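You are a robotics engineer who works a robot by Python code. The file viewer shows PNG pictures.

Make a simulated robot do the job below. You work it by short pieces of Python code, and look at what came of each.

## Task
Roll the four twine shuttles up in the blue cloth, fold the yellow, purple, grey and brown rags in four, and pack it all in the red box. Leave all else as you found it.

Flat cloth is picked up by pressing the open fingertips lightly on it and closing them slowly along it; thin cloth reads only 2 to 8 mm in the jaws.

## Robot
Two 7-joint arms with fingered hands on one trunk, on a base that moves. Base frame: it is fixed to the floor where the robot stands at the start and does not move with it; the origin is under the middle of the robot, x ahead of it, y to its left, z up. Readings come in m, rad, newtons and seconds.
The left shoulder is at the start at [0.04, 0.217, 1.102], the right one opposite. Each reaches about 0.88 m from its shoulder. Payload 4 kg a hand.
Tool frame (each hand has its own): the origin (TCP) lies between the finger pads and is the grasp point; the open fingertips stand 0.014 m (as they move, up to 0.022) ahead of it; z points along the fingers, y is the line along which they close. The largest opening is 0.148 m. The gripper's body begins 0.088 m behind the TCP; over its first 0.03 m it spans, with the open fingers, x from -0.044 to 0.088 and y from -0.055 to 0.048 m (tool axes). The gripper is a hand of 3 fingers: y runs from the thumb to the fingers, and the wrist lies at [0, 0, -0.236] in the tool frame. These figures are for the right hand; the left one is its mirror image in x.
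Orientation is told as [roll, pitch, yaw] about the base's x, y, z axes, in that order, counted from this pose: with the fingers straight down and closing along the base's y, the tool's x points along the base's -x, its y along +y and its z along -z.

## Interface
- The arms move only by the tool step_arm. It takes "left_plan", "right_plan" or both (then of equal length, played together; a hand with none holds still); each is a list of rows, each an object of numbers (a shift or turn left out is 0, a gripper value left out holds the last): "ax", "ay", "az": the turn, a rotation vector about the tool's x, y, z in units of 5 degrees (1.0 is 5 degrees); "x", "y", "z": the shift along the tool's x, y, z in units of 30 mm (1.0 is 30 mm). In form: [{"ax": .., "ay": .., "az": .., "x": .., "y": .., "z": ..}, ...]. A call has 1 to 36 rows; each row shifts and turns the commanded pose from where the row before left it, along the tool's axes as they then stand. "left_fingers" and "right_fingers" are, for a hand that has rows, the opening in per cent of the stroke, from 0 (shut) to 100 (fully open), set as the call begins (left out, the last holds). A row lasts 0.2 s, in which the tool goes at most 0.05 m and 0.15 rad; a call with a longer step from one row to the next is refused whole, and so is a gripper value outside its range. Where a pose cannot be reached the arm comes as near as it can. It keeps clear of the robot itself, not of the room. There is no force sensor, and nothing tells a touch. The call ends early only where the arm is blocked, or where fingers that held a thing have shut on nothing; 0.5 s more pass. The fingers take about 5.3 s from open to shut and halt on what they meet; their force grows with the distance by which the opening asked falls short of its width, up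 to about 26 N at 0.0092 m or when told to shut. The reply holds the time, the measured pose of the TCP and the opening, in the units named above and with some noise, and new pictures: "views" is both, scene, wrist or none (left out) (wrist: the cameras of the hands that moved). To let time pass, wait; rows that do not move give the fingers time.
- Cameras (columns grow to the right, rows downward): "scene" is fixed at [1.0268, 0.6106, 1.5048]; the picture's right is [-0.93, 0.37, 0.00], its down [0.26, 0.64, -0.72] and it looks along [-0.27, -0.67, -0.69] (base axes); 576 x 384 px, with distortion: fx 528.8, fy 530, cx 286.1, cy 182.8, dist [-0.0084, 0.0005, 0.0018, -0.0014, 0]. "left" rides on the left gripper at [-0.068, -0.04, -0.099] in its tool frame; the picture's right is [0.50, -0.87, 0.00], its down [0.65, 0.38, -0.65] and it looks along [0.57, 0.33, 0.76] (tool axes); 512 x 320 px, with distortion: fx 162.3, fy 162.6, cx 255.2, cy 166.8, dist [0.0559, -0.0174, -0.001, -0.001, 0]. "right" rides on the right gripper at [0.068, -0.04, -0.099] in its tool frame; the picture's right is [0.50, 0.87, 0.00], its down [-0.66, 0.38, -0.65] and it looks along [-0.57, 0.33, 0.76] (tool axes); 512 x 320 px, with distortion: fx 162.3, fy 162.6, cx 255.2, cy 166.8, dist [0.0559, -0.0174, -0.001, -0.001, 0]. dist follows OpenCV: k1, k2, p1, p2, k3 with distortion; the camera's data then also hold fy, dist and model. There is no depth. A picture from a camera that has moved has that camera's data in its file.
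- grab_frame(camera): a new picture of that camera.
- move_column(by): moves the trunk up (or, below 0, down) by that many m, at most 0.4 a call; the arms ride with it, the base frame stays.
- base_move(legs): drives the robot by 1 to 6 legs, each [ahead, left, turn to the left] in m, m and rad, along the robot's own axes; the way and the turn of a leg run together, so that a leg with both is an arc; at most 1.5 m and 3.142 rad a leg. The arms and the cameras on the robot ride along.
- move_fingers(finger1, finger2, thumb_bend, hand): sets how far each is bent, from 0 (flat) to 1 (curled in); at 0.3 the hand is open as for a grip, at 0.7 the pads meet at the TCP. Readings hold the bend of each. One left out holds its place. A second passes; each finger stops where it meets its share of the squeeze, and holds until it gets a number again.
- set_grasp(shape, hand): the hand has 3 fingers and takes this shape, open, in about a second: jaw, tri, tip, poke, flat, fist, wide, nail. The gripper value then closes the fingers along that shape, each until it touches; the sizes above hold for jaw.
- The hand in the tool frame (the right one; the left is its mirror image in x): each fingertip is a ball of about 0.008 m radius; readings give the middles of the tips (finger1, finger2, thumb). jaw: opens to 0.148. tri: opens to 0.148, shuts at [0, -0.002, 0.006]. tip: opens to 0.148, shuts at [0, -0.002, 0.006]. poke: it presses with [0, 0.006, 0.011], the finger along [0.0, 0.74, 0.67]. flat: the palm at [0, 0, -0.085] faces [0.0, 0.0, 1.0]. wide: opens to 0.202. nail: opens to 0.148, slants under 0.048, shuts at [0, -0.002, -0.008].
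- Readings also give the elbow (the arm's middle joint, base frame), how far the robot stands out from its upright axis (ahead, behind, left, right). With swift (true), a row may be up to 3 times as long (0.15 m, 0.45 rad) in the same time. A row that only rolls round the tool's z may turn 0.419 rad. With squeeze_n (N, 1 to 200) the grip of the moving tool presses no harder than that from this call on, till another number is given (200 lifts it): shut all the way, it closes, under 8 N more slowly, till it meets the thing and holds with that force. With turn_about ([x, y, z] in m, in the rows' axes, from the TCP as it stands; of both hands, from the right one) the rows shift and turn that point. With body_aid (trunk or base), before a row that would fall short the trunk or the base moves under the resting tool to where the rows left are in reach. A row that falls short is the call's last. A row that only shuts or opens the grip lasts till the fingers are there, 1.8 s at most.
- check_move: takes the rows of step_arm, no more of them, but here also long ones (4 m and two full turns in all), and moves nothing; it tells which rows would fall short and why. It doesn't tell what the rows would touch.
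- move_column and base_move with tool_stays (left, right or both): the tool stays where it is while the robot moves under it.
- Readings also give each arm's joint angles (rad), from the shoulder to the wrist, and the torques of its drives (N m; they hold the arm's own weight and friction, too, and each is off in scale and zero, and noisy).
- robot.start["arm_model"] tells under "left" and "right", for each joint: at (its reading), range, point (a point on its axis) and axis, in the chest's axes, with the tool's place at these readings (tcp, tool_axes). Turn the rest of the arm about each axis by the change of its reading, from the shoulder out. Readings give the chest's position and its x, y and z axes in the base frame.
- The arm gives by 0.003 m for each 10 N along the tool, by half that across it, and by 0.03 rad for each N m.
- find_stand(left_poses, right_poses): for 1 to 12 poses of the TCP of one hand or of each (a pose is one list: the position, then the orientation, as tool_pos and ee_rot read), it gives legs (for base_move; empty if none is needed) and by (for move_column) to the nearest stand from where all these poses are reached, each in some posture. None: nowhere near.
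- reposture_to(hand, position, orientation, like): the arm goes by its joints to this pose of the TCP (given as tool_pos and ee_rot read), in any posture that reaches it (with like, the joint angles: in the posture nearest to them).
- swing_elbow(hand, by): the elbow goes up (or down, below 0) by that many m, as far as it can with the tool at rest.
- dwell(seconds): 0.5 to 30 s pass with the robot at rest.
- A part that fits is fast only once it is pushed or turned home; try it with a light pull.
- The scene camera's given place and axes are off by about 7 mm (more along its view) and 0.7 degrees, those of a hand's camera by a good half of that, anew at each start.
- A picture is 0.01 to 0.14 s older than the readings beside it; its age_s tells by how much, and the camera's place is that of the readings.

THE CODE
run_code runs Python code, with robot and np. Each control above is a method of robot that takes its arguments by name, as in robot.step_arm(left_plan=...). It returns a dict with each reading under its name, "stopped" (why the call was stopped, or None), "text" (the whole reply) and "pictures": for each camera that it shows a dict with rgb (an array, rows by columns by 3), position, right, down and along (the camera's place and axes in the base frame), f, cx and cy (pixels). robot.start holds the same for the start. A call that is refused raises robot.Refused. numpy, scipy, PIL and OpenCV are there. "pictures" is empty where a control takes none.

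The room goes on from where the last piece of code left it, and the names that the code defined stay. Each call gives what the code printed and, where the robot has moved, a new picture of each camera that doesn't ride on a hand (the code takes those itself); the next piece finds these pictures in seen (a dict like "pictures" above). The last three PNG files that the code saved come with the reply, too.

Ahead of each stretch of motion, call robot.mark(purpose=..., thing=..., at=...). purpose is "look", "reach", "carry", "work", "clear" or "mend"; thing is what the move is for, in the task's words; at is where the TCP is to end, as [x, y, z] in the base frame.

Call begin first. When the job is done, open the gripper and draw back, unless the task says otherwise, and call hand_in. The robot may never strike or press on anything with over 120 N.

Request:
begin()

```text
The code runs in /workdir/runs/start0.
clock: 0.0
left_tool_pos: [0.5287, 0.2133, 0.9382]
left_ee_rot: [0.0, 0.002, 0.002]
left_gripper_width: 0.148
left_shape: jaw
left_bend: [0.3, 0.3, 0.3]
left_fingertips: [[-0.0715, 0.0412, 0.005], [0.0713, 0.0412, 0.0056], [0.0003, -0.0815, 0.0067]]
left_joint angles: [1.785, 0.675, -1.665, 1.627, -2.04, 1.951, -1.258]
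left_joint torques: [13.58, -0.7, 7.48, -1.18, 0.02, -0.1, 0.07]
left_elbow: [0.338, 0.421, 1.164]
right_tool_pos: [0.407, -0.1988, 0.9497]
right_ee_rot: [0.0, 0.0, -0.003]
right_gripper_width: 0.148
right_shape: jaw
right_bend: [0.3, 0.3, 0.3]
right_fingertips: [[0.0699, 0.0412, 0.0055], [-0.0707, 0.0397, 0.0053], [-0.0003, -0.082, 0.0056]]
right_joint angles: [1.679, 0.803, -1.403, 2.129, -2.129, 2.157, 2.173]
right_joint torques: [14.9, -0.05, 6.45, 0.03, 0.09, 0.08, -0.03]
right_elbow: [0.313, -0.459, 1.136]
trunk travel left (down, up): [-0.272, 0.234]
robot x, y, heading: [0.0022, -0.0003, 0.001]
stands out: [0.62, 0.28, 0.49, 0.53]
chest position: [0.0051, -0.0001, 1.1011]
chest axes: [[1.0, 0.0, -0.0046], [0.0, 1.0, 0.0001], [0.0046, -0.0001, 1.0]]
at 0 s; pictures: scene
```

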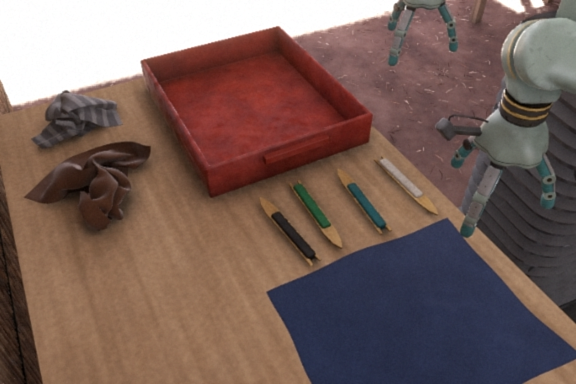

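```python
from PIL import Image
import json
print(robot.start.keys())
for k,v in robot.start.items():
    if k not in('pictures','text'): print(k, v)
def save(p,name,scale=2):
    im=Image.fromarray(p['rgb']); im=im.resize((im.width*scale,im.height*scale),Image.LANCZOS); im.save(name)
P={}
for c in ['scene','left','right']:
    r=robot.grab_frame(camera=c)
    p=r['pictures'][c]; P[c]=p
    print({k:v for k,v in p.items() if k!='rgb'})
    save(p,c+'.png')
```

```text
dict_keys(['stopped', 'text', 'clock', 'left_tool_pos', 'left_ee_rot', 'left_gripper_width', 'left_shape', 'left_bend', 'left_fingertips', 'left_joint angles', 'left_joint torques', 'left_elbow', 'right_tool_pos', 'right_ee_rot', 'right_gripper_width', 'right_shape', 'right_bend', 'right_fingertips', 'right_joint angles', 'right_joint torques', 'right_elbow', 'trunk travel left (down, up)', 'robot x, y, heading', 'stands out', 'chest position', 'chest axes', 'pictures', 'arm_model'])
stopped None
clock 0.0
left_tool_pos [0.5287, 0.2133, 0.9382]
left_ee_rot [0.0, 0.002, 0.002]
left_gripper_width 0.148
left_shape jaw
left_bend [0.3, 0.3, 0.3]
left_fingertips [[-0.0715, 0.0412, 0.005], [0.0713, 0.0412, 0.0056], [0.0003, -0.0815, 0.0067]]
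left_joint angles [1.785, 0.675, -1.665, 1.627, -2.04, 1.951, -1.258]
left_joint torques [13.58, -0.7, 7.48, -1.18, 0.02, -0.1, 0.07]
left_elbow [0.338, 0.421, 1.164]
right_tool_pos [0.407, -0.1988, 0.9497]
right_ee_rot [0.0, 0.0, -0.003]
right_gripper_width 0.148
right_shape jaw
right_bend [0.3, 0.3, 0.3]
right_fingertips [[0.0699, 0.0412, 0.0055], [-0.0707, 0.0397, 0.0053], [-0.0003, -0.082, 0.0056]]
right_joint angles [1.679, 0.803, -1.403, 2.129, -2.129, 2.157, 2.173]
right_joint torques [14.9, -0.05, 6.45, 0.03, 0.09, 0.08, -0.03]
right_elbow [0.313, -0.459, 1.136]
trunk travel left (down, up) [-0.272, 0.234]
robot x, y, heading [0.0022, -0.0003, 0.001]
stands out [0.62, 0.28, 0.49, 0.53]
chest position [0.0051, -0.0001, 1.1011]
chest axes [[1.0, 0.0, -0.0046], [0.0, 1.0, 0.0001], [0.0046, -0.0001, 1.0]]
arm_model {'left': {'at': [1.78495, 0.67457, -1.66574, 1.62665, -2.04029, 1.9518, -1.25891], 'range': [[-1.15192, 2.96706], [-0.40143, 2.56563], [-2.56563, 2.56563], [0.03491, 2.51327], [-2.86234, 2.86234], [-2.86234, 2.86234], [-3.00197, 3.00197]], 'point': [[0.0349, 0.1465, 0.001], [0.0349, 0.2166, 0.001], [0.1185, 0.2851, 0.0195], [0.3322, 0.4214, 0.0641], [0.4081, 0.3667, 0.0722], [0.5184, 0.2135, 0.0785], [0.5187, 0.2135, 0.0235]], 'axis': [[0.0, -1.0, 0.0001], [-0.2171, 0.0001, 0.9762], [-0.7623, -0.6246, -0.1695], [0.1583, 0.074, -0.9846], [-0.584, 0.8111, -0.033], [0.2608, 0.8248, 0.5017], [-0.0069, 0.0003, 1.0]], 'slides': [False, False, False, False, False, False, False], 'tcp': [0.52, 0.2135, -0.1572], 'tool_axes': [[-1.0, -0.0018, -0.0069], [-0.0018, 1.0, -0.0003], [0.0069, -0.0003, -1.0]]}, 'right': {'at': [1.67831, 0.8025, -1.40342, 2.12983, -2.13017, 2.1567, 2.17241], 'range': [[-1.15192, 2.96706], [-0.40143, 2.56563], [-2.56563, 2.56563], [0.03491, 2.51327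], [-2.86234, 2.86234], [-2.86234, 2.86234], [-3.00197, 3.00197]], 'point': [[0.0349, -0.1463, 0.001], [0.0349, -0.2165, 0.001], [0.1106, -0.2953, 0.0095], [0.3078, -0.4585, 0.0368], [0.3554, -0.3804, 0.0574], [0.3961, -0.1986, 0.0888], [0.3966, -0.1986, 0.0338]], 'axis': [[0.0, -1.0, 0.0001], [0.1118, -0.0001, -0.9937], [0.6906, -0.7191, 0.0778], [-0.2293, -0.1157, 0.9664], [0.2152, 0.9623, 0.1663], [-0.4837, 0.7151, -0.5046], [0.009, -0.0001, -1.0]], 'slides': [False, False, False, False, False, False, False], 'tcp': [0.3982, -0.1986, -0.1468], 'tool_axes': [[-1.0, 0.0026, -0.009], [0.0026, 1.0, -0.0001], [0.009, -0.0001, -1.0]]}}
{'position': array([1.0268, 0.6106, 1.5048]), 'right': array([-0.9275,  0.3739,  0.    ]), 'down': array([ 0.2582,  0.6405, -0.7233]), 'along': array([-0.2704, -0.6708, -0.6906]), 'f': 528.8, 'cx': 286.1, 'cy': 182.8, 'fy': 530.0, 'dist': array([-0.0084,  0.0005,  0.0018, -0.0014,  0.    ]), 'model': 'radial', 'age_s': 0.036}
{'position': array([0.5969, 0.1732, 1.037 ]), 'right': array([-0.4972, -0.8677,  0.002 ]), 'down': array([-0.6551,  0.3769,  0.6548]), 'along': array([-0.5688,  0.3243, -0.7558]), 'f': 162.3, 'cx': 255.2, 'cy': 166.8, 'fy': 162.6, 'dist': array([ 0.0559, -0.0174, -0.001 , -0.001 ,  0.    ]), 'model': 'radial', 'age_s': 0.035}
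{'position': array([ 0.338 , -0.2384,  1.0493]), 'right': array([-0.4991,  0.8665, -0.0009]), 'down': array([0.6556, 0.3783, 0.6535]), 'along': array([ 0.5666,  0.3256, -0.7569]), 'f': 162.3, 'cx': 255.2, 'cy': 166.8, 'fy': 162.6, 'dist': array([ 0.0559, -0.0174, -0.001 , -0.001 ,  0.    ]), 'model': 'radial', 'age_s': 0.047}
at 0 s; pictures: scene.png, left.png, right.png
```

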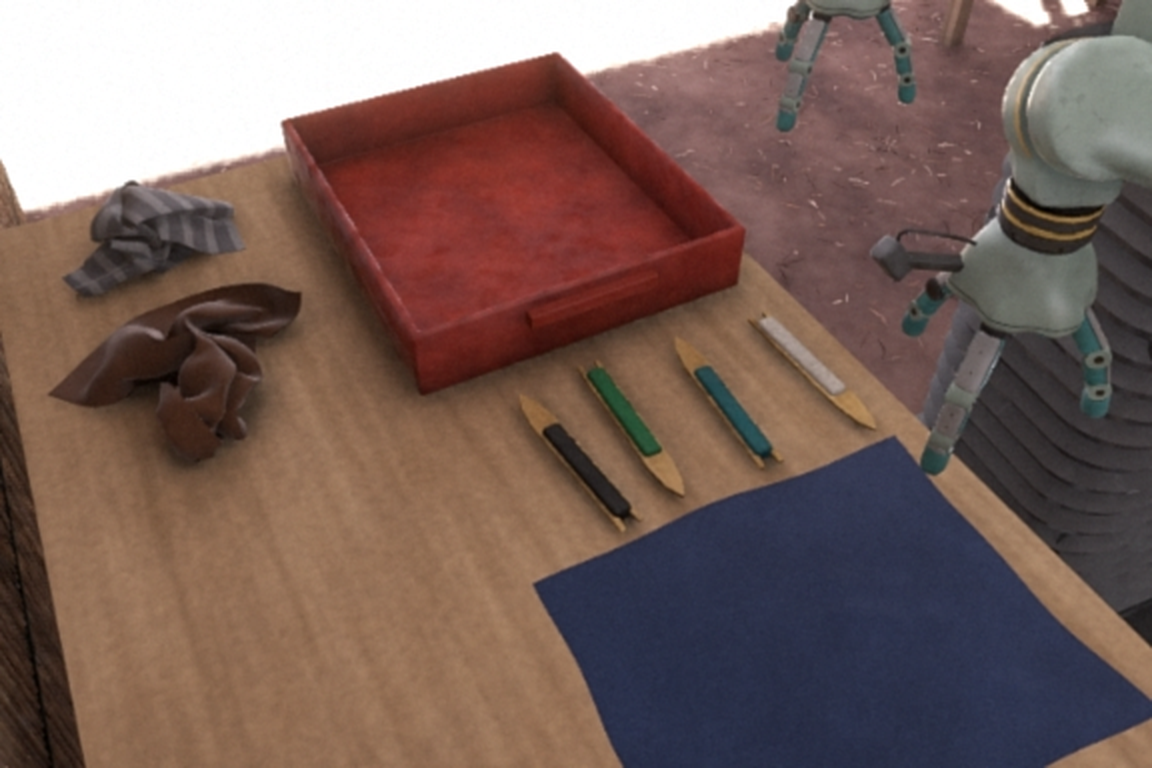

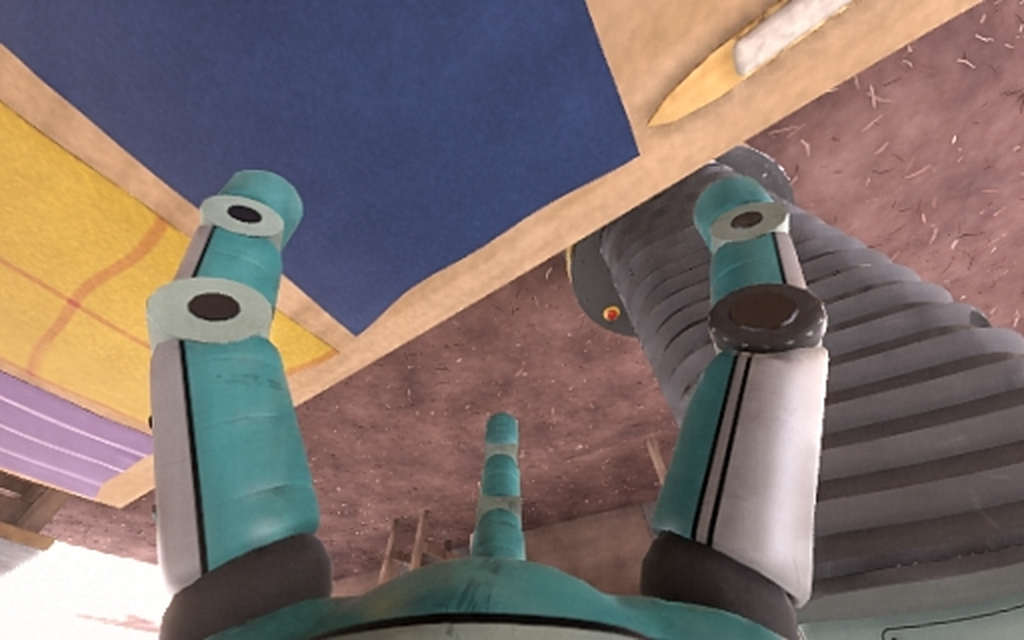

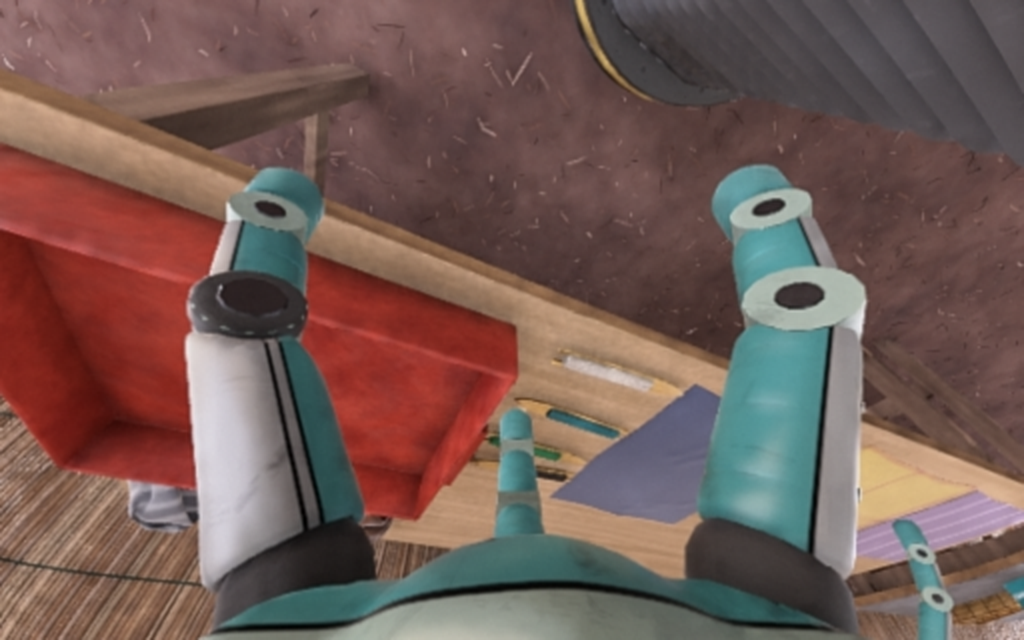

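```python
import cv2
def KD(p):
    K=np.array([[p['f'],0,p['cx']],[0,p.get('fy',p['f']),p['cy']],[0,0,1.]]); return K,np.array(p['dist'],float)
def Rc(p):
    R=np.array([p['right'],p['down'],p['along']],float)
    U,S,Vt=np.linalg.svd(R); return U@Vt
def ray(p,u,v):
    K,D=KD(p)
    xy=cv2.undistortPointsIter(np.array([[[u,v]]],float),K,D,None,None,(3,100,1e-9))[0,0]
    d=Rc(p).T@np.array([xy[0],xy[1],1.]); return np.array(p['position'],float),d/np.linalg.norm(d)
def onz(p,u,v,z):
    o,d=ray(p,u,v); return o+d*(z-o[2])/d[2]
def proj(p,X):
    X=np.atleast_2d(np.array(X,float)); c=(X-p['position'])@Rc(p).T
    x=c[:,0]/c[:,2]; y=c[:,1]/c[:,2]; k1,k2,p1,p2,k3=p['dist']; r2=x*x+y*y
    g=1+k1*r2+k2*r2**2+k3*r2**3
    xd=x*g+2*p1*x*y+p2*(r2+2*x*x); yd=y*g+p1*(r2+2*y*y)+2*p2*x*y
    uv=np.stack([p['f']*xd+p['cx'],p.get('fy',p['f'])*yd+p['cy']],1)
    uv[(c[:,2]<=0.01)|(r2>3.9)]=-1000
    return uv
def tri(obs):
    A=np.zeros((3,3));b=np.zeros(3);rs=[]
    for p,u,v in obs:
        o,d=ray(p,u,v); M=np.eye(3)-np.outer(d,d); A+=M;b+=M@o; rs.append((o,d))
    X=np.linalg.solve(A,b)
    return X,[round(float(np.linalg.norm(np.cross(X-o,d))),4) for o,d in rs]
s=P['scene'];l=P['left'];r_=P['right']
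def h(x): return (x-0.5)/2
print('blue near right',tri([(s,h(895),h(436)),(l,h(639),h(155)),(r_,h(697),h(384))]))
print('white tip',tri([(s,h(876),h(429)),(l,h(648),h(125))]))
print('blue far right',tri([(s,h(534),h(584)),(r_,h(553),h(497))]))
print('box corner top',tri([(s,h(745),h(227)),(r_,h(517),h(375))]))
print('box corner bot',tri([(s,h(738),h(285)),(r_,h(516),h(326))]))
print('box corner top far',tri([(s,h(415),h(335)),(r_,h(418),h(518))]))
print('box corner top far2',tri([(s,h(283),h(122)),(r_,h(62),h(468))]))
```

```text
blue near right (array([0.50007908, 0.1167196 , 0.78143225]), [0.0092, 0.0072, 0.0055])
white tip (array([0.53132908, 0.11857281, 0.81400083]), [0.0051, 0.0051])
blue far right (array([0.86203146, 0.14395532, 0.78189176]), [0.011, 0.011])
box corner top (array([ 0.52764541, -0.13327969,  0.85856322]), [0.0094, 0.0094])
box corner bot (array([ 0.52959879, -0.13074714,  0.78599951]), [0.008, 0.008])
box corner top far (array([ 0.88820003, -0.09663709,  0.85596991]), [0.0112, 0.0112])
box corner top far2 (array([ 0.93358867, -0.51082347,  0.85750971]), [0.0085, 0.0085])
at 0 s; pictures: none, as the robot has not moved
```

```python
from PIL import ImageDraw
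def ortho(p,z,xr=(0.35,1.35),yr=(-0.75,1.0),res=0.0015,grid=0.1,name=None):
    # picture: up = +x, left = +y
    xs=np.arange(xr[1],xr[0],-res); ys=np.arange(yr[1],yr[0],-res)
    Y,X=np.meshgrid(ys,xs); pts=np.stack([X.ravel(),Y.ravel(),np.full(X.size,z)],1)
    uv=proj(p,pts).astype(np.float32)
    im=cv2.remap(p['rgb'],uv[:,0].reshape(X.shape),uv[:,1].reshape(X.shape),cv2.INTER_CUBIC,borderValue=(0,0,0))
    im=Image.fromarray(im); d=ImageDraw.Draw(im,'RGBA')
    if grid:
        for gx in np.arange(np.ceil(xr[0]/grid)*grid,xr[1],grid):
            v=(xr[1]-gx)/res; d.line([(0,v),(im.width,v)],fill=(255,255,255,70)); d.text((2,v-11),'x%.2f'%gx,fill=(0,255,255,255))
        for gy in np.arange(np.ceil(yr[0]/grid)*grid,yr[1],grid):
            u=(yr[1]-gy)/res; d.line([(u,0),(u,im.height)],fill=(255,255,255,70)); d.text((u+2,2),'y%.2f'%gy,fill=(0,255,255,255))
    if name: im.save(name)
    return im
for c in P: ortho(P[c],0.782,xr=(0.35,1.45),yr=(-0.75,1.2),name='o_'+c+'.png')
```

```text
at 0 s; pictures: o_scene.png, o_left.png, o_right.png
```

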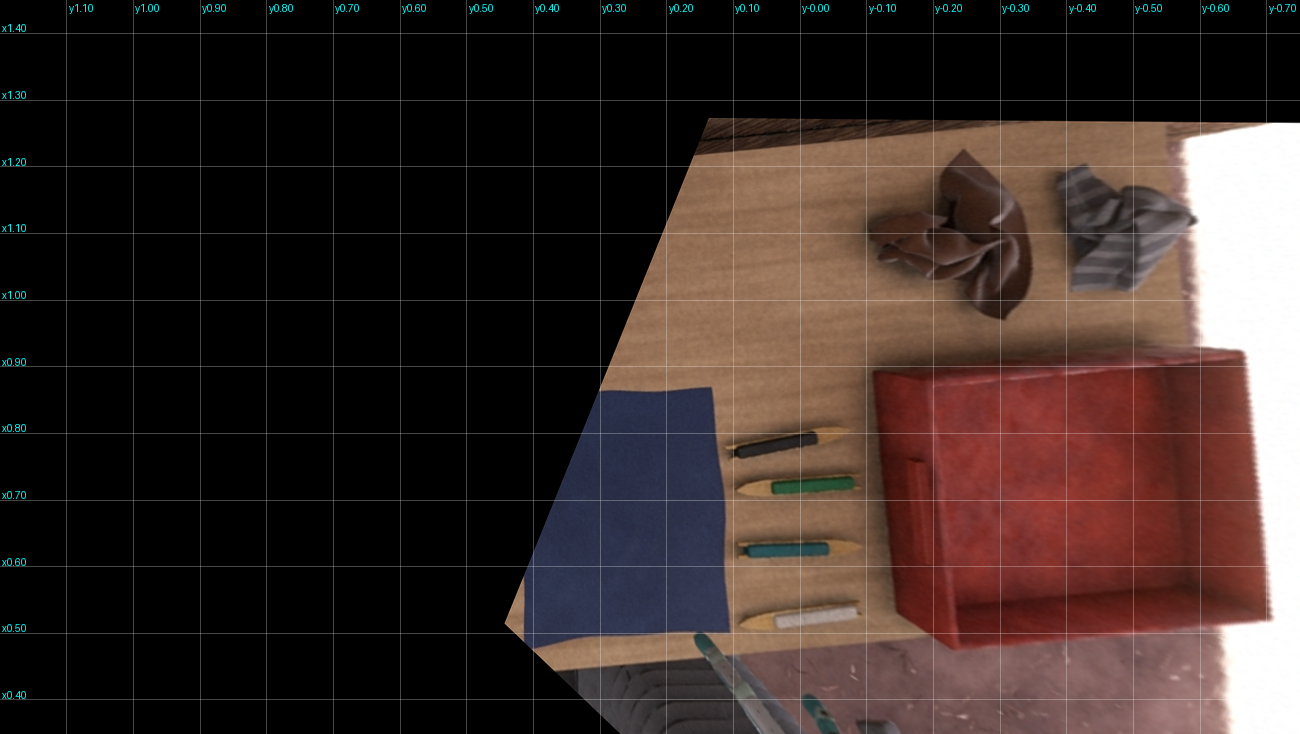

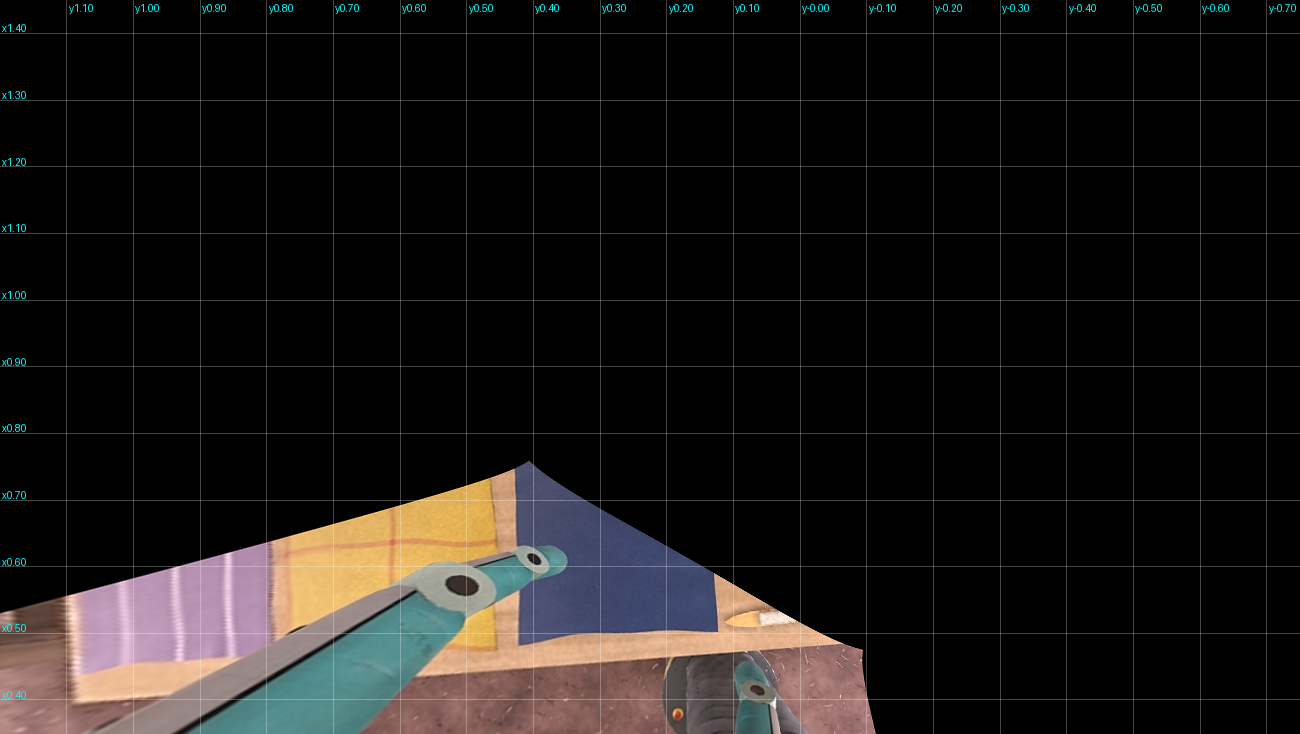

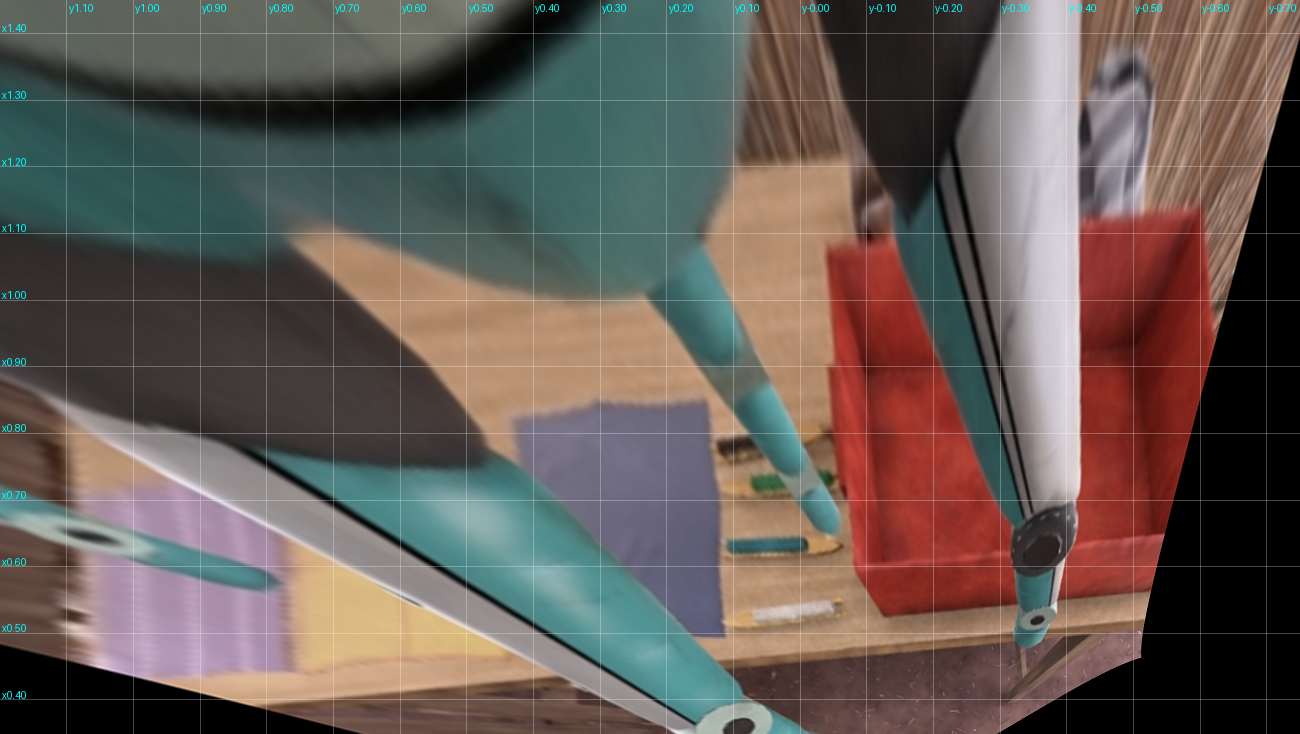

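```python
from scipy.spatial.transform import Rotation as Ro, Slerp
R0=np.diag([-1.,1,-1])
def Rrpy(rpy): return Ro.from_euler('xyz',rpy).as_matrix()@R0
def rpyR(R): return Ro.from_matrix(R@R0).as_euler('xyz')
def avg(cam,n=6):
    ps=[robot.grab_frame(camera=cam)['pictures'][cam] for i in range(n)]
    p=dict(ps[-1]); p['rgb']=np.clip(np.mean([q['rgb'].astype(float) for q in ps],0)+0.5,0,255).astype(np.uint8)
    for k in ['position','right','down','along']: p[k]=np.mean([q[k] for q in ps],0)
    return p
def crop(p,u0,v0,u1,v1,s,name=None,pts=None,gain=1.0,step=10,gamma=1.0):
    a=p['rgb'][v0:v1,u0:u1].astype(float)*gain
    a=255*(np.clip(a,0,255)/255)**gamma
    im=Image.fromarray(a.astype(np.uint8)).resize(((u1-u0)*s,(v1-v0)*s),Image.BICUBIC); d=ImageDraw.Draw(im,'RGBA')
    for u in range((u0+step-1)//step*step,u1,step):
        x=(u-u0+0.5)*s; d.line([(x,0),(x,6)],fill=(0,255,255,255)); 
        if u%(2*step)==0: d.text((x-8,7),str(u),fill=(0,255,255,255))
    for v in range((v0+step-1)//step*step,v1,step):
        y=(v-v0+0.5)*s; d.line([(0,y),(6,y)],fill=(0,255,255,255)); 
        if v%(2*step)==0: d.text((8,y-5),str(v),fill=(0,255,255,255))
    if pts is not None:
        for u,v in pts:
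            x=(u-u0+0.5)*s;y=(v-v0+0.5)*s; d.line([(x-5,y),(x+5,y)],fill=(255,0,0,255)); d.line([(x,y-5),(x,y+5)],fill=(255,0,0,255))
    if name: im.save(name)
    return im
S0=avg('scene',10); L0=avg('left'); RR0=avg('right')
st=robot.start
def tips(st,hand):
    R=Rrpy(st[hand+'_ee_rot']); return np.array(st[hand+'_tool_pos'])+np.array(st[hand+'_fingertips'])@R.T
T=np.vstack([tips(st,'left'),tips(st,'right')]); uv=proj(S0,T); print(uv)
crop(S0,370,0,576,250,5,'a.png',pts=uv)
crop(S0,240,140,460,290,6,'b.png')
crop(S0,10,70,170,250,6,'c.png',gamma=0.7)
```

```text
[[471.12501208 236.15992062]
 [550.09654329 208.87169261]
 [461.42233717 170.06901986]
 [456.60904907  54.6159916 ]
 [397.0481214   67.47543948]
 [396.51016001  33.69273564]]
at 0 s; pictures: a.png, b.png, c.png
```

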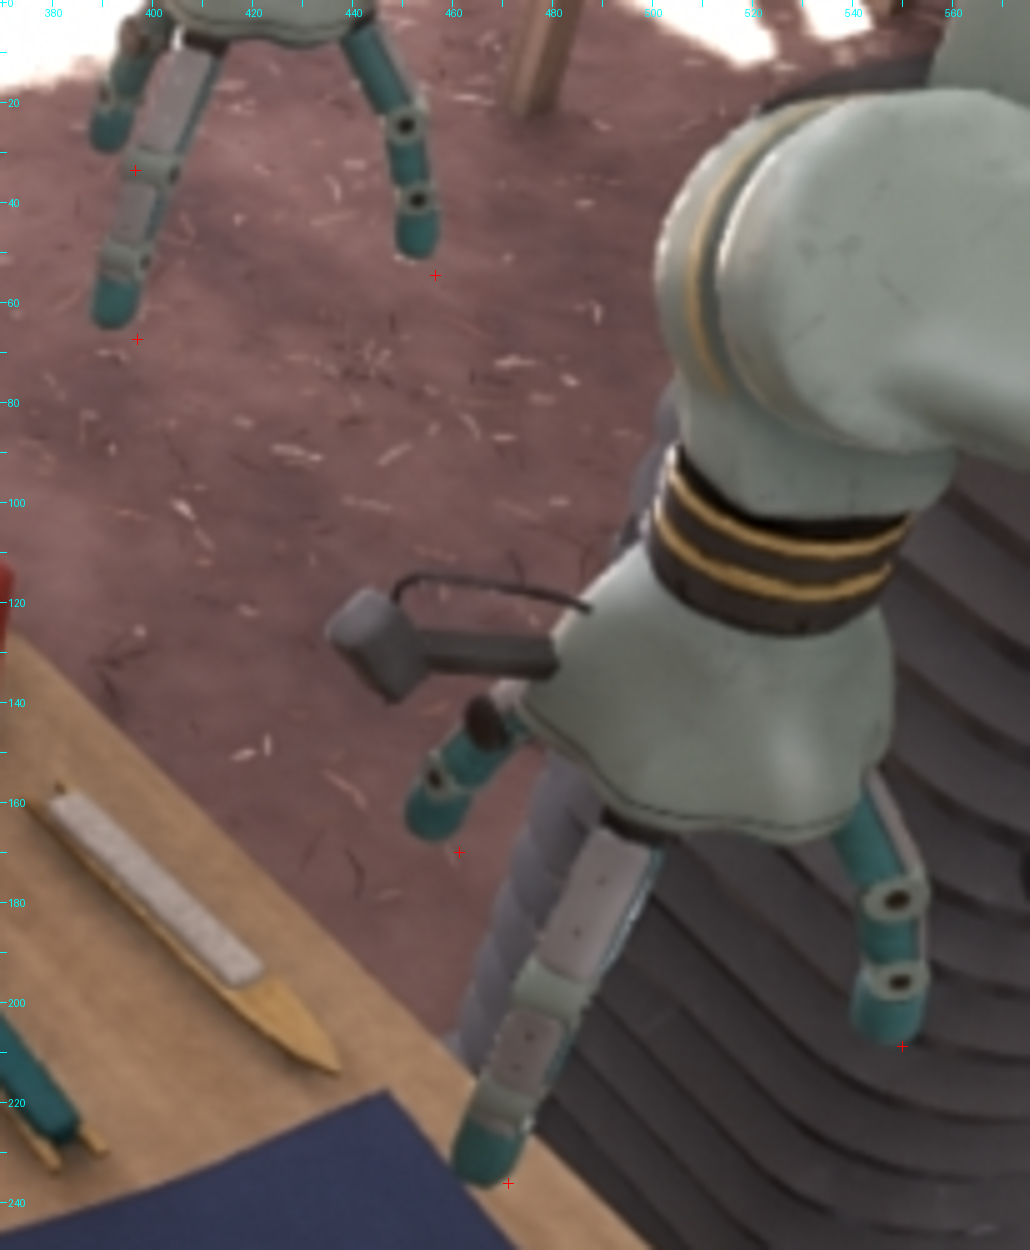

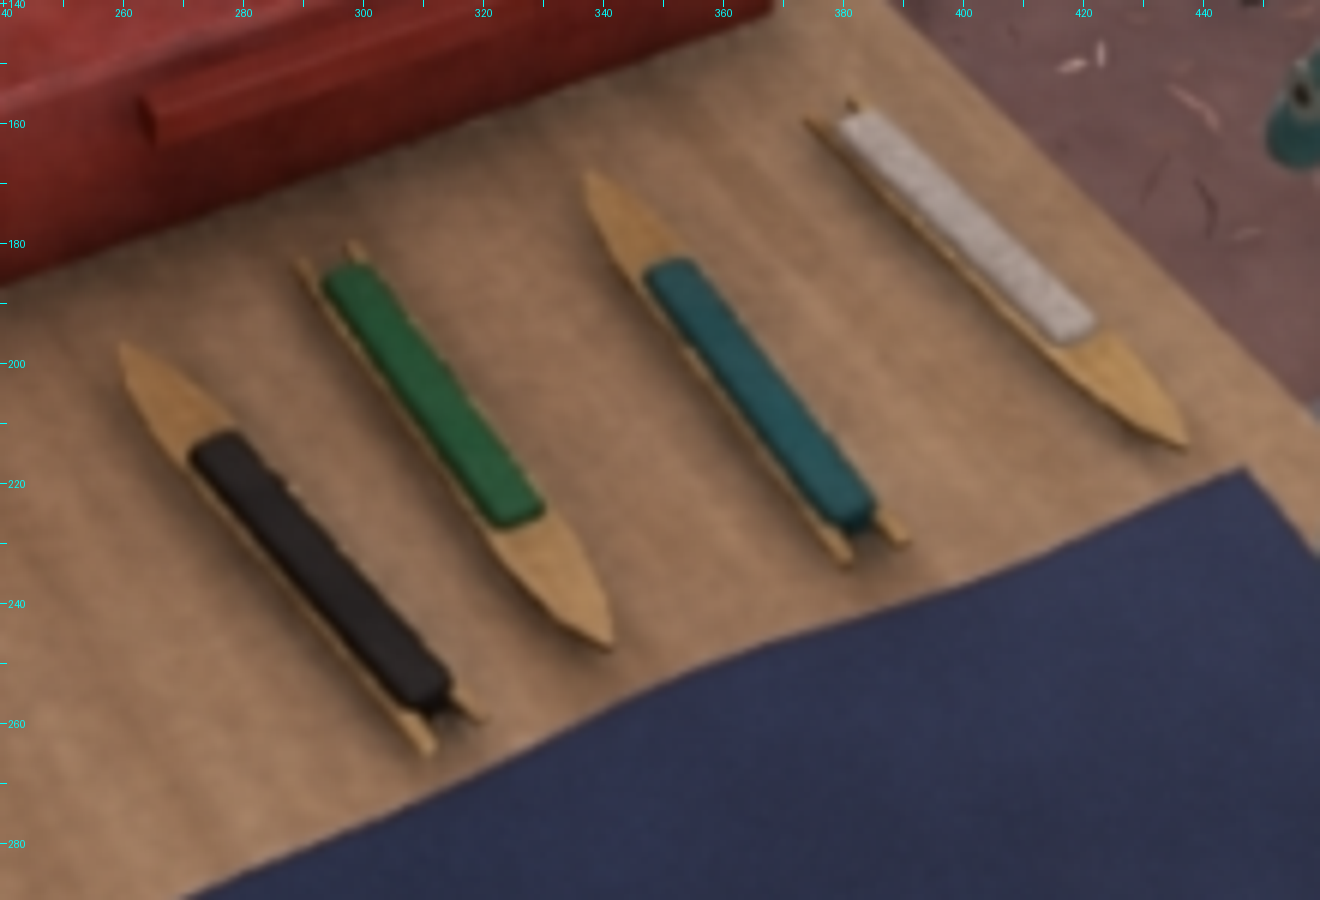

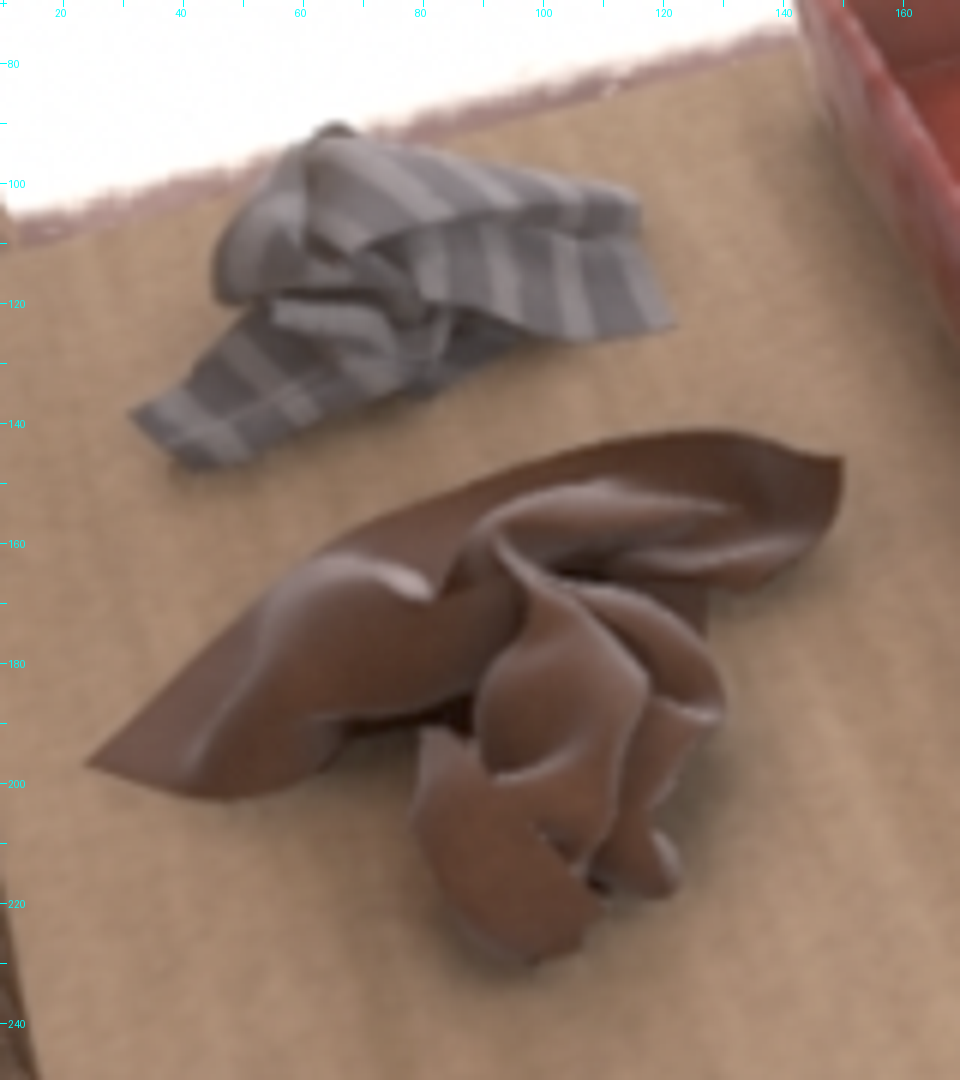

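```python
uvl=proj(L0,tips(st,'left')); uvr=proj(RR0,tips(st,'right')); print(uvl,uvr)
crop(L0,90,0,440,240,4,'a.png',pts=uvl,gamma=0.8)
crop(RR0,200,70,420,280,6,'b.png',pts=uvr,gamma=0.8)
crop(S0,130,15,400,210,5,'c.png',gamma=0.7)
```

```text
[[137.56497536 102.56517395]
 [254.11464865 214.36231882]
 [365.44582659 103.41129008]] [[366.6793762  105.74302552]
 [254.15982131 213.73971299]
 [141.89266031 103.67709888]]
at 0 s; pictures: a.png, b.png, c.png
```

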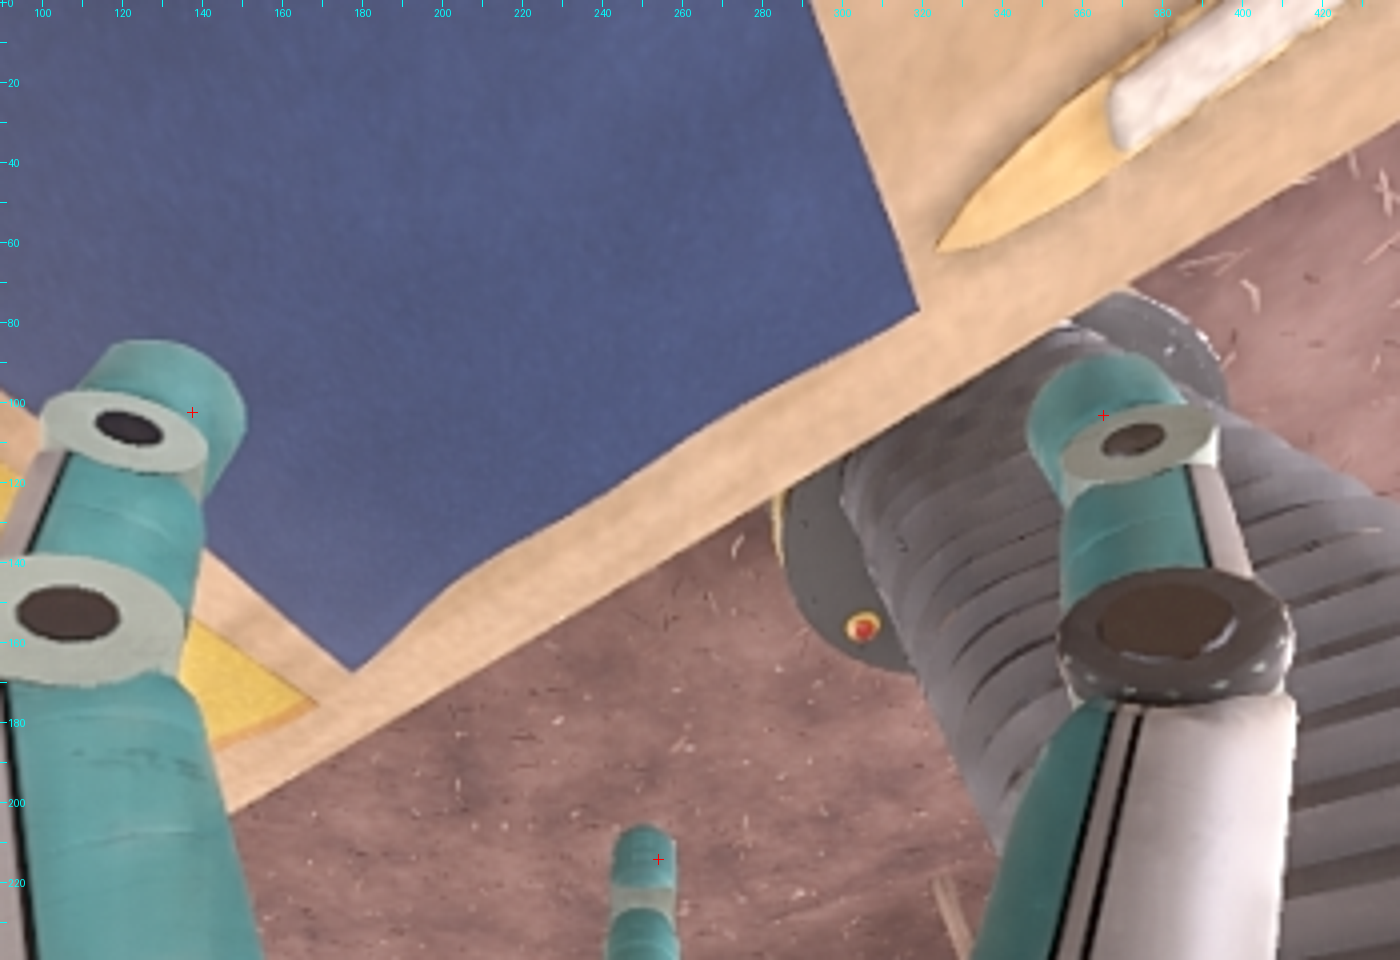

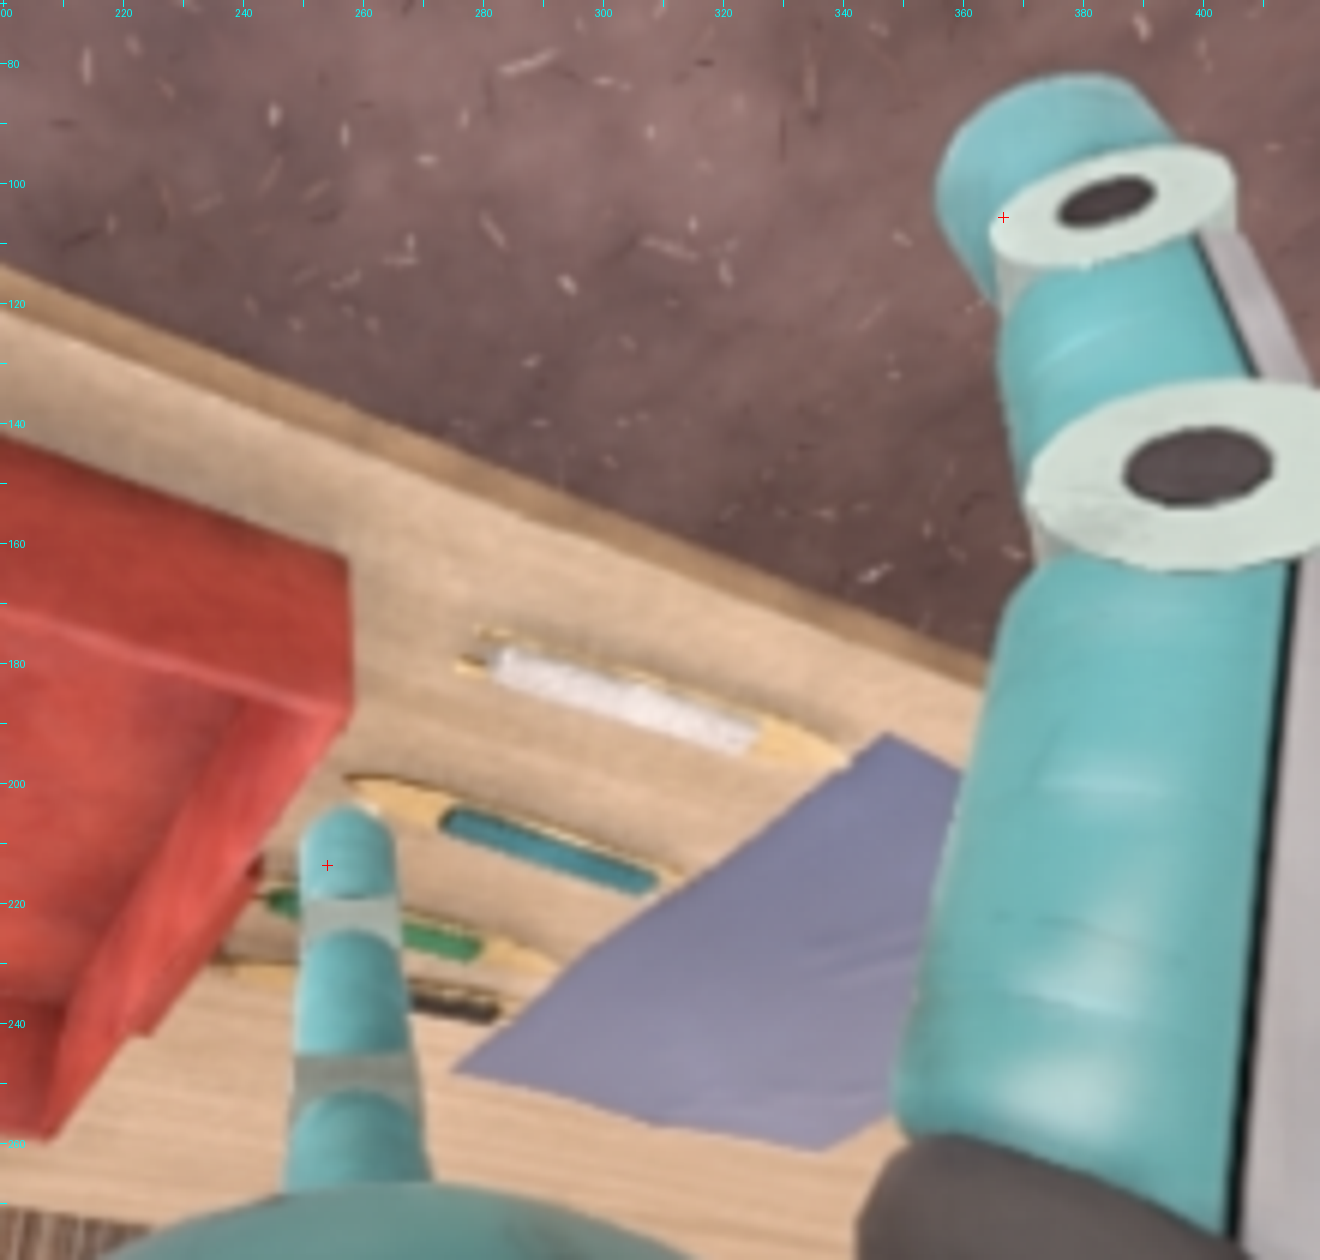

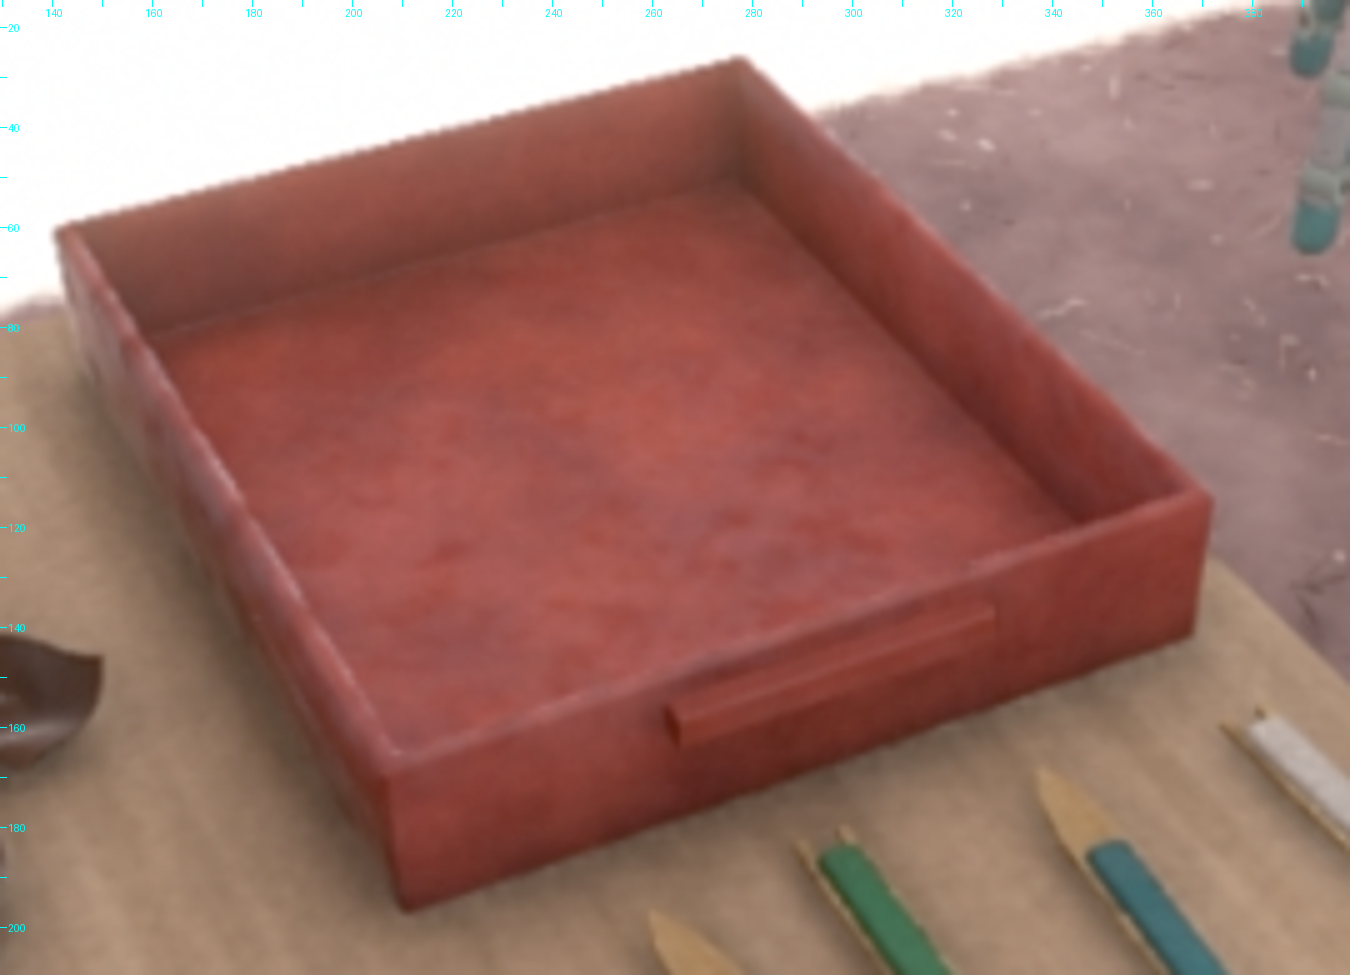

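```python
from scipy.optimize import least_squares
CAL={c:np.zeros(6) for c in ['scene','left','right']}
def fix(p,cam,x=None):
    if 'raw' in p: p=p['raw']
    x=CAL[cam] if x is None else x
    R=Rc(p); q=dict(p); q['raw']=p; q['cam']=cam
    q['position']=np.array(p['position'],float)+R.T@x[:3]
    R2=Ro.from_rotvec(x[3:]).as_matrix()@R
    q['right'],q['down'],q['along']=R2; return q
def projn(p,X):
    X=np.atleast_2d(np.array(X,float)); c=(X-p['position'])@np.array([p['right'],p['down'],p['along']]).T
    x=c[:,0]/c[:,2]; y=c[:,1]/c[:,2]; k1,k2,p1,p2,k3=p['dist']; r2=x*x+y*y
    g=1+k1*r2+k2*r2**2+k3*r2**3
    return np.stack([p['f']*(x*g+2*p1*x*y+p2*(r2+2*x*x))+p['cx'],p['fy']*(y*g+p1*(r2+2*y*y)+2*p2*x*y)+p['cy']],1)
PIC={'S0':(S0,'scene'),'L0':(L0,'left'),'R0':(RR0,'right')}
OBS=[] # (pic,name,u,v,sigma)
KN=[]  # (pic,X,u,v,sigma)
for n,u,v in [('blue_nr',446.8,217.2),('white_tip',437.5,213.5),('teal_tip',337.3,168),('blue_fr',266.7,291.7),('box_nl_top',372.1,113.5),('box_nl_bot',368.1,141.5),('box_fl_top',206.7,168.9),('box_fl_bot',210.1,196.9),('box_fr_top',140.3,60.7),('box_nr_top',277.9,25.7)]: OBS.append(('S0',n,u,v,0.6))
for n,u,v in [('blue_nr',319.75,77.25),('white_tip',323.75,62)]: OBS.append(('L0',n,u,v,0.6))
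for n,u,v in [('blue_nr',347.3,191.5),('white_tip',341.5,197),('teal_tip',256.7,199.3),('blue_fr',274.8,248.2),('box_nl_bot',257.3,162.8),('box_nl_top',258.5,188.2),('box_fl_top',207.8,259.5),('box_fr_top',30.7,233.7)]: OBS.append(('R0',n,u,v,0.8))
for X,(u,v) in zip(T,[(466.3,231.3),(546.9,201.5),(455.9,162.1),(452.7,47.1),(392.3,60.9),(391.3,26.3)]): KN.append(('S0',X,u,v,1.0))
KN.append(('L0',T[1],250.5,213.5,1.2)); KN.append(('R0',T[4],257.5,211.3,1.2))
HZ={'blue_nr':(0.002,0.0015),'blue_fr':(0.002,0.0015),'white_tip':(0.006,0.002),'teal_tip':(0.006,0.002),'box_nl_bot':(0,0.001),'box_fl_bot':(0,0.001)}
for n in ['box_nl_top','box_fl_top','box_fr_top','box_nr_top']: HZ[n]=('box',0.0005)
PT={}; ZT=0.782; ZTP=None
def bundle(verbose=True):
    global ZT,BOXH
    names=sorted({o[1] for o in OBS})
    for n in names:
        if n not in PT:
            o=[o for o in OBS if o[1]==n][0]; PT[n]=onz(fix(*PIC[o[0]]),o[2],o[3],ZT+(0.075 if 'top' in n else 0))
    cams=['scene','left','right']
    x0=np.concatenate([CAL[c] for c in cams]+[[ZT,0.075]]+[PT[n] for n in names])
    def f(x):
        C={c:x[6*i:6*i+6] for i,c in enumerate(cams)}; F={k:fix(p,c,C[c]) for k,(p,c) in PIC.items()}
        X={n:x[20+3*i:23+3*i] for i,n in enumerate(names)}; r=[]
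        for k,n,u,v,sg in OBS: r+=list((projn(F[k],X[n])[0]-[u,v])/sg)
        for k,Xk,u,v,sg in KN: r+=list((projn(F[k],Xk)[0]-[u,v])/sg)
        for n,(hh,sg) in HZ.items():
            if n in X: r.append((X[n][2]-x[18]-(x[19] if hh=='box' else hh))/sg)
        r+=list(C['scene']/[.005,.005,.009,.009,.009,.009])
        for c in cams[1:]: r+=list(C[c]/[.003,.003,.004,.005,.005,.005])
        if ZTP: r.append((x[18]-ZTP[0])/ZTP[1])
        return np.array(r)
    s=least_squares(f,x0,loss='soft_l1',x_scale=0.003); x=s.x
    cov=np.linalg.inv(s.jac.T@s.jac); sd=np.sqrt(np.diag(cov))
    for i,c in enumerate(cams): CAL[c]=x[6*i:6*i+6]
    ZT=x[18];BOXH=x[19]
    for i,n in enumerate(names): PT[n]=x[20+3*i:23+3*i]
    print('ZT %.4f +- %.4f boxh %.4f'%(ZT,sd[18],BOXH))
    for i,c in enumerate(cams): print(c,CAL[c].round(4),sd[6*i:6*i+6].round(4))
    if verbose:
        r=f(x)
        for i,o in enumerate(OBS): print(o[:2],(r[2*i:2*i+2]*o[4]).round(1),PT[o[1]].round(4))
        for i,o in enumerate(KN): print(o[0],(r[2*len(OBS)+2*i:2*len(OBS)+2*i+2]*o[4]).round(1))
np.set_printoptions(suppress=True,precision=4,linewidth=150)
bundle()
```

```text
ZT 0.7799 +- 0.0019 boxh 0.0736
scene [ 0.0059  0.001   0.0074  0.0094 -0.0041 -0.0056] [0.0046 0.0038 0.0048 0.0037 0.0044 0.0035]
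left [ 0.0033  0.0002 -0.0017 -0.0002 -0.0012  0.0008] [0.0016 0.0014 0.0021 0.0047 0.0051 0.0047]
right [-0.0032  0.0019 -0.0003  0.0019 -0.001  -0.0036] [0.0015 0.0016 0.0024 0.0043 0.0038 0.0042]
('S0', 'blue_nr') [ 0.1 -0.5] [0.5009 0.1192 0.7802]
('S0', 'white_tip') [-0.   0.3] [0.5179 0.1115 0.7875]
('S0', 'teal_tip') [-0.   0.1] [ 0.6323 -0.0684  0.7871]
('S0', 'blue_fr') [ 0.1 -0. ] [0.8638 0.1456 0.7816]
('S0', 'box_nl_top') [0.1 0. ] [ 0.5306 -0.1246  0.8535]
('S0', 'box_nl_bot') [-0.1  0. ] [ 0.5312 -0.125   0.78  ]
('S0', 'box_fl_top') [-0.  -0.1] [ 0.8865 -0.0935  0.8535]
('S0', 'box_fl_bot') [ 0. -0.] [ 0.8873 -0.0951  0.7799]
('S0', 'box_fr_top') [-0. -0.] [ 0.925  -0.5051  0.8535]
('S0', 'box_nr_top') [ 0. -0.] [ 0.5712 -0.5385  0.8535]
('L0', 'blue_nr') [-0.1 -0.2] [0.5009 0.1192 0.7802]
('L0', 'white_tip') [0.1 0.1] [0.5179 0.1115 0.7875]
('R0', 'blue_nr') [0.3 0.3] [0.5009 0.1192 0.7802]
('R0', 'white_tip') [-0.3 -0.1] [0.5179 0.1115 0.7875]
('R0', 'teal_tip') [-0.1 -0.3] [ 0.6323 -0.0684  0.7871]
('R0', 'blue_fr') [-0.2  0.4] [0.8638 0.1456 0.7816]
('R0', 'box_nl_bot') [ 0.2 -0.2] [ 0.5312 -0.125   0.78  ]
('R0', 'box_nl_top') [-0.2  0.1] [ 0.5306 -0.1246  0.8535]
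('R0', 'box_fl_top') [0.3 0.1] [ 0.8865 -0.0935  0.8535]
('R0', 'box_fr_top') [ 0.1 -0.2] [ 0.925  -0.5051  0.8535]
S0 [ 0.2 -1.4]
S0 [-0.9  0.5]
S0 [1.  1.3]
S0 [-0.5  0.1]
S0 [-0.1 -0.4]
S0 [0.4 0.1]
L0 [0.5 0.3]
R0 [-0.5  0.4]
at 0 s; pictures: none, as the robot has not moved
```

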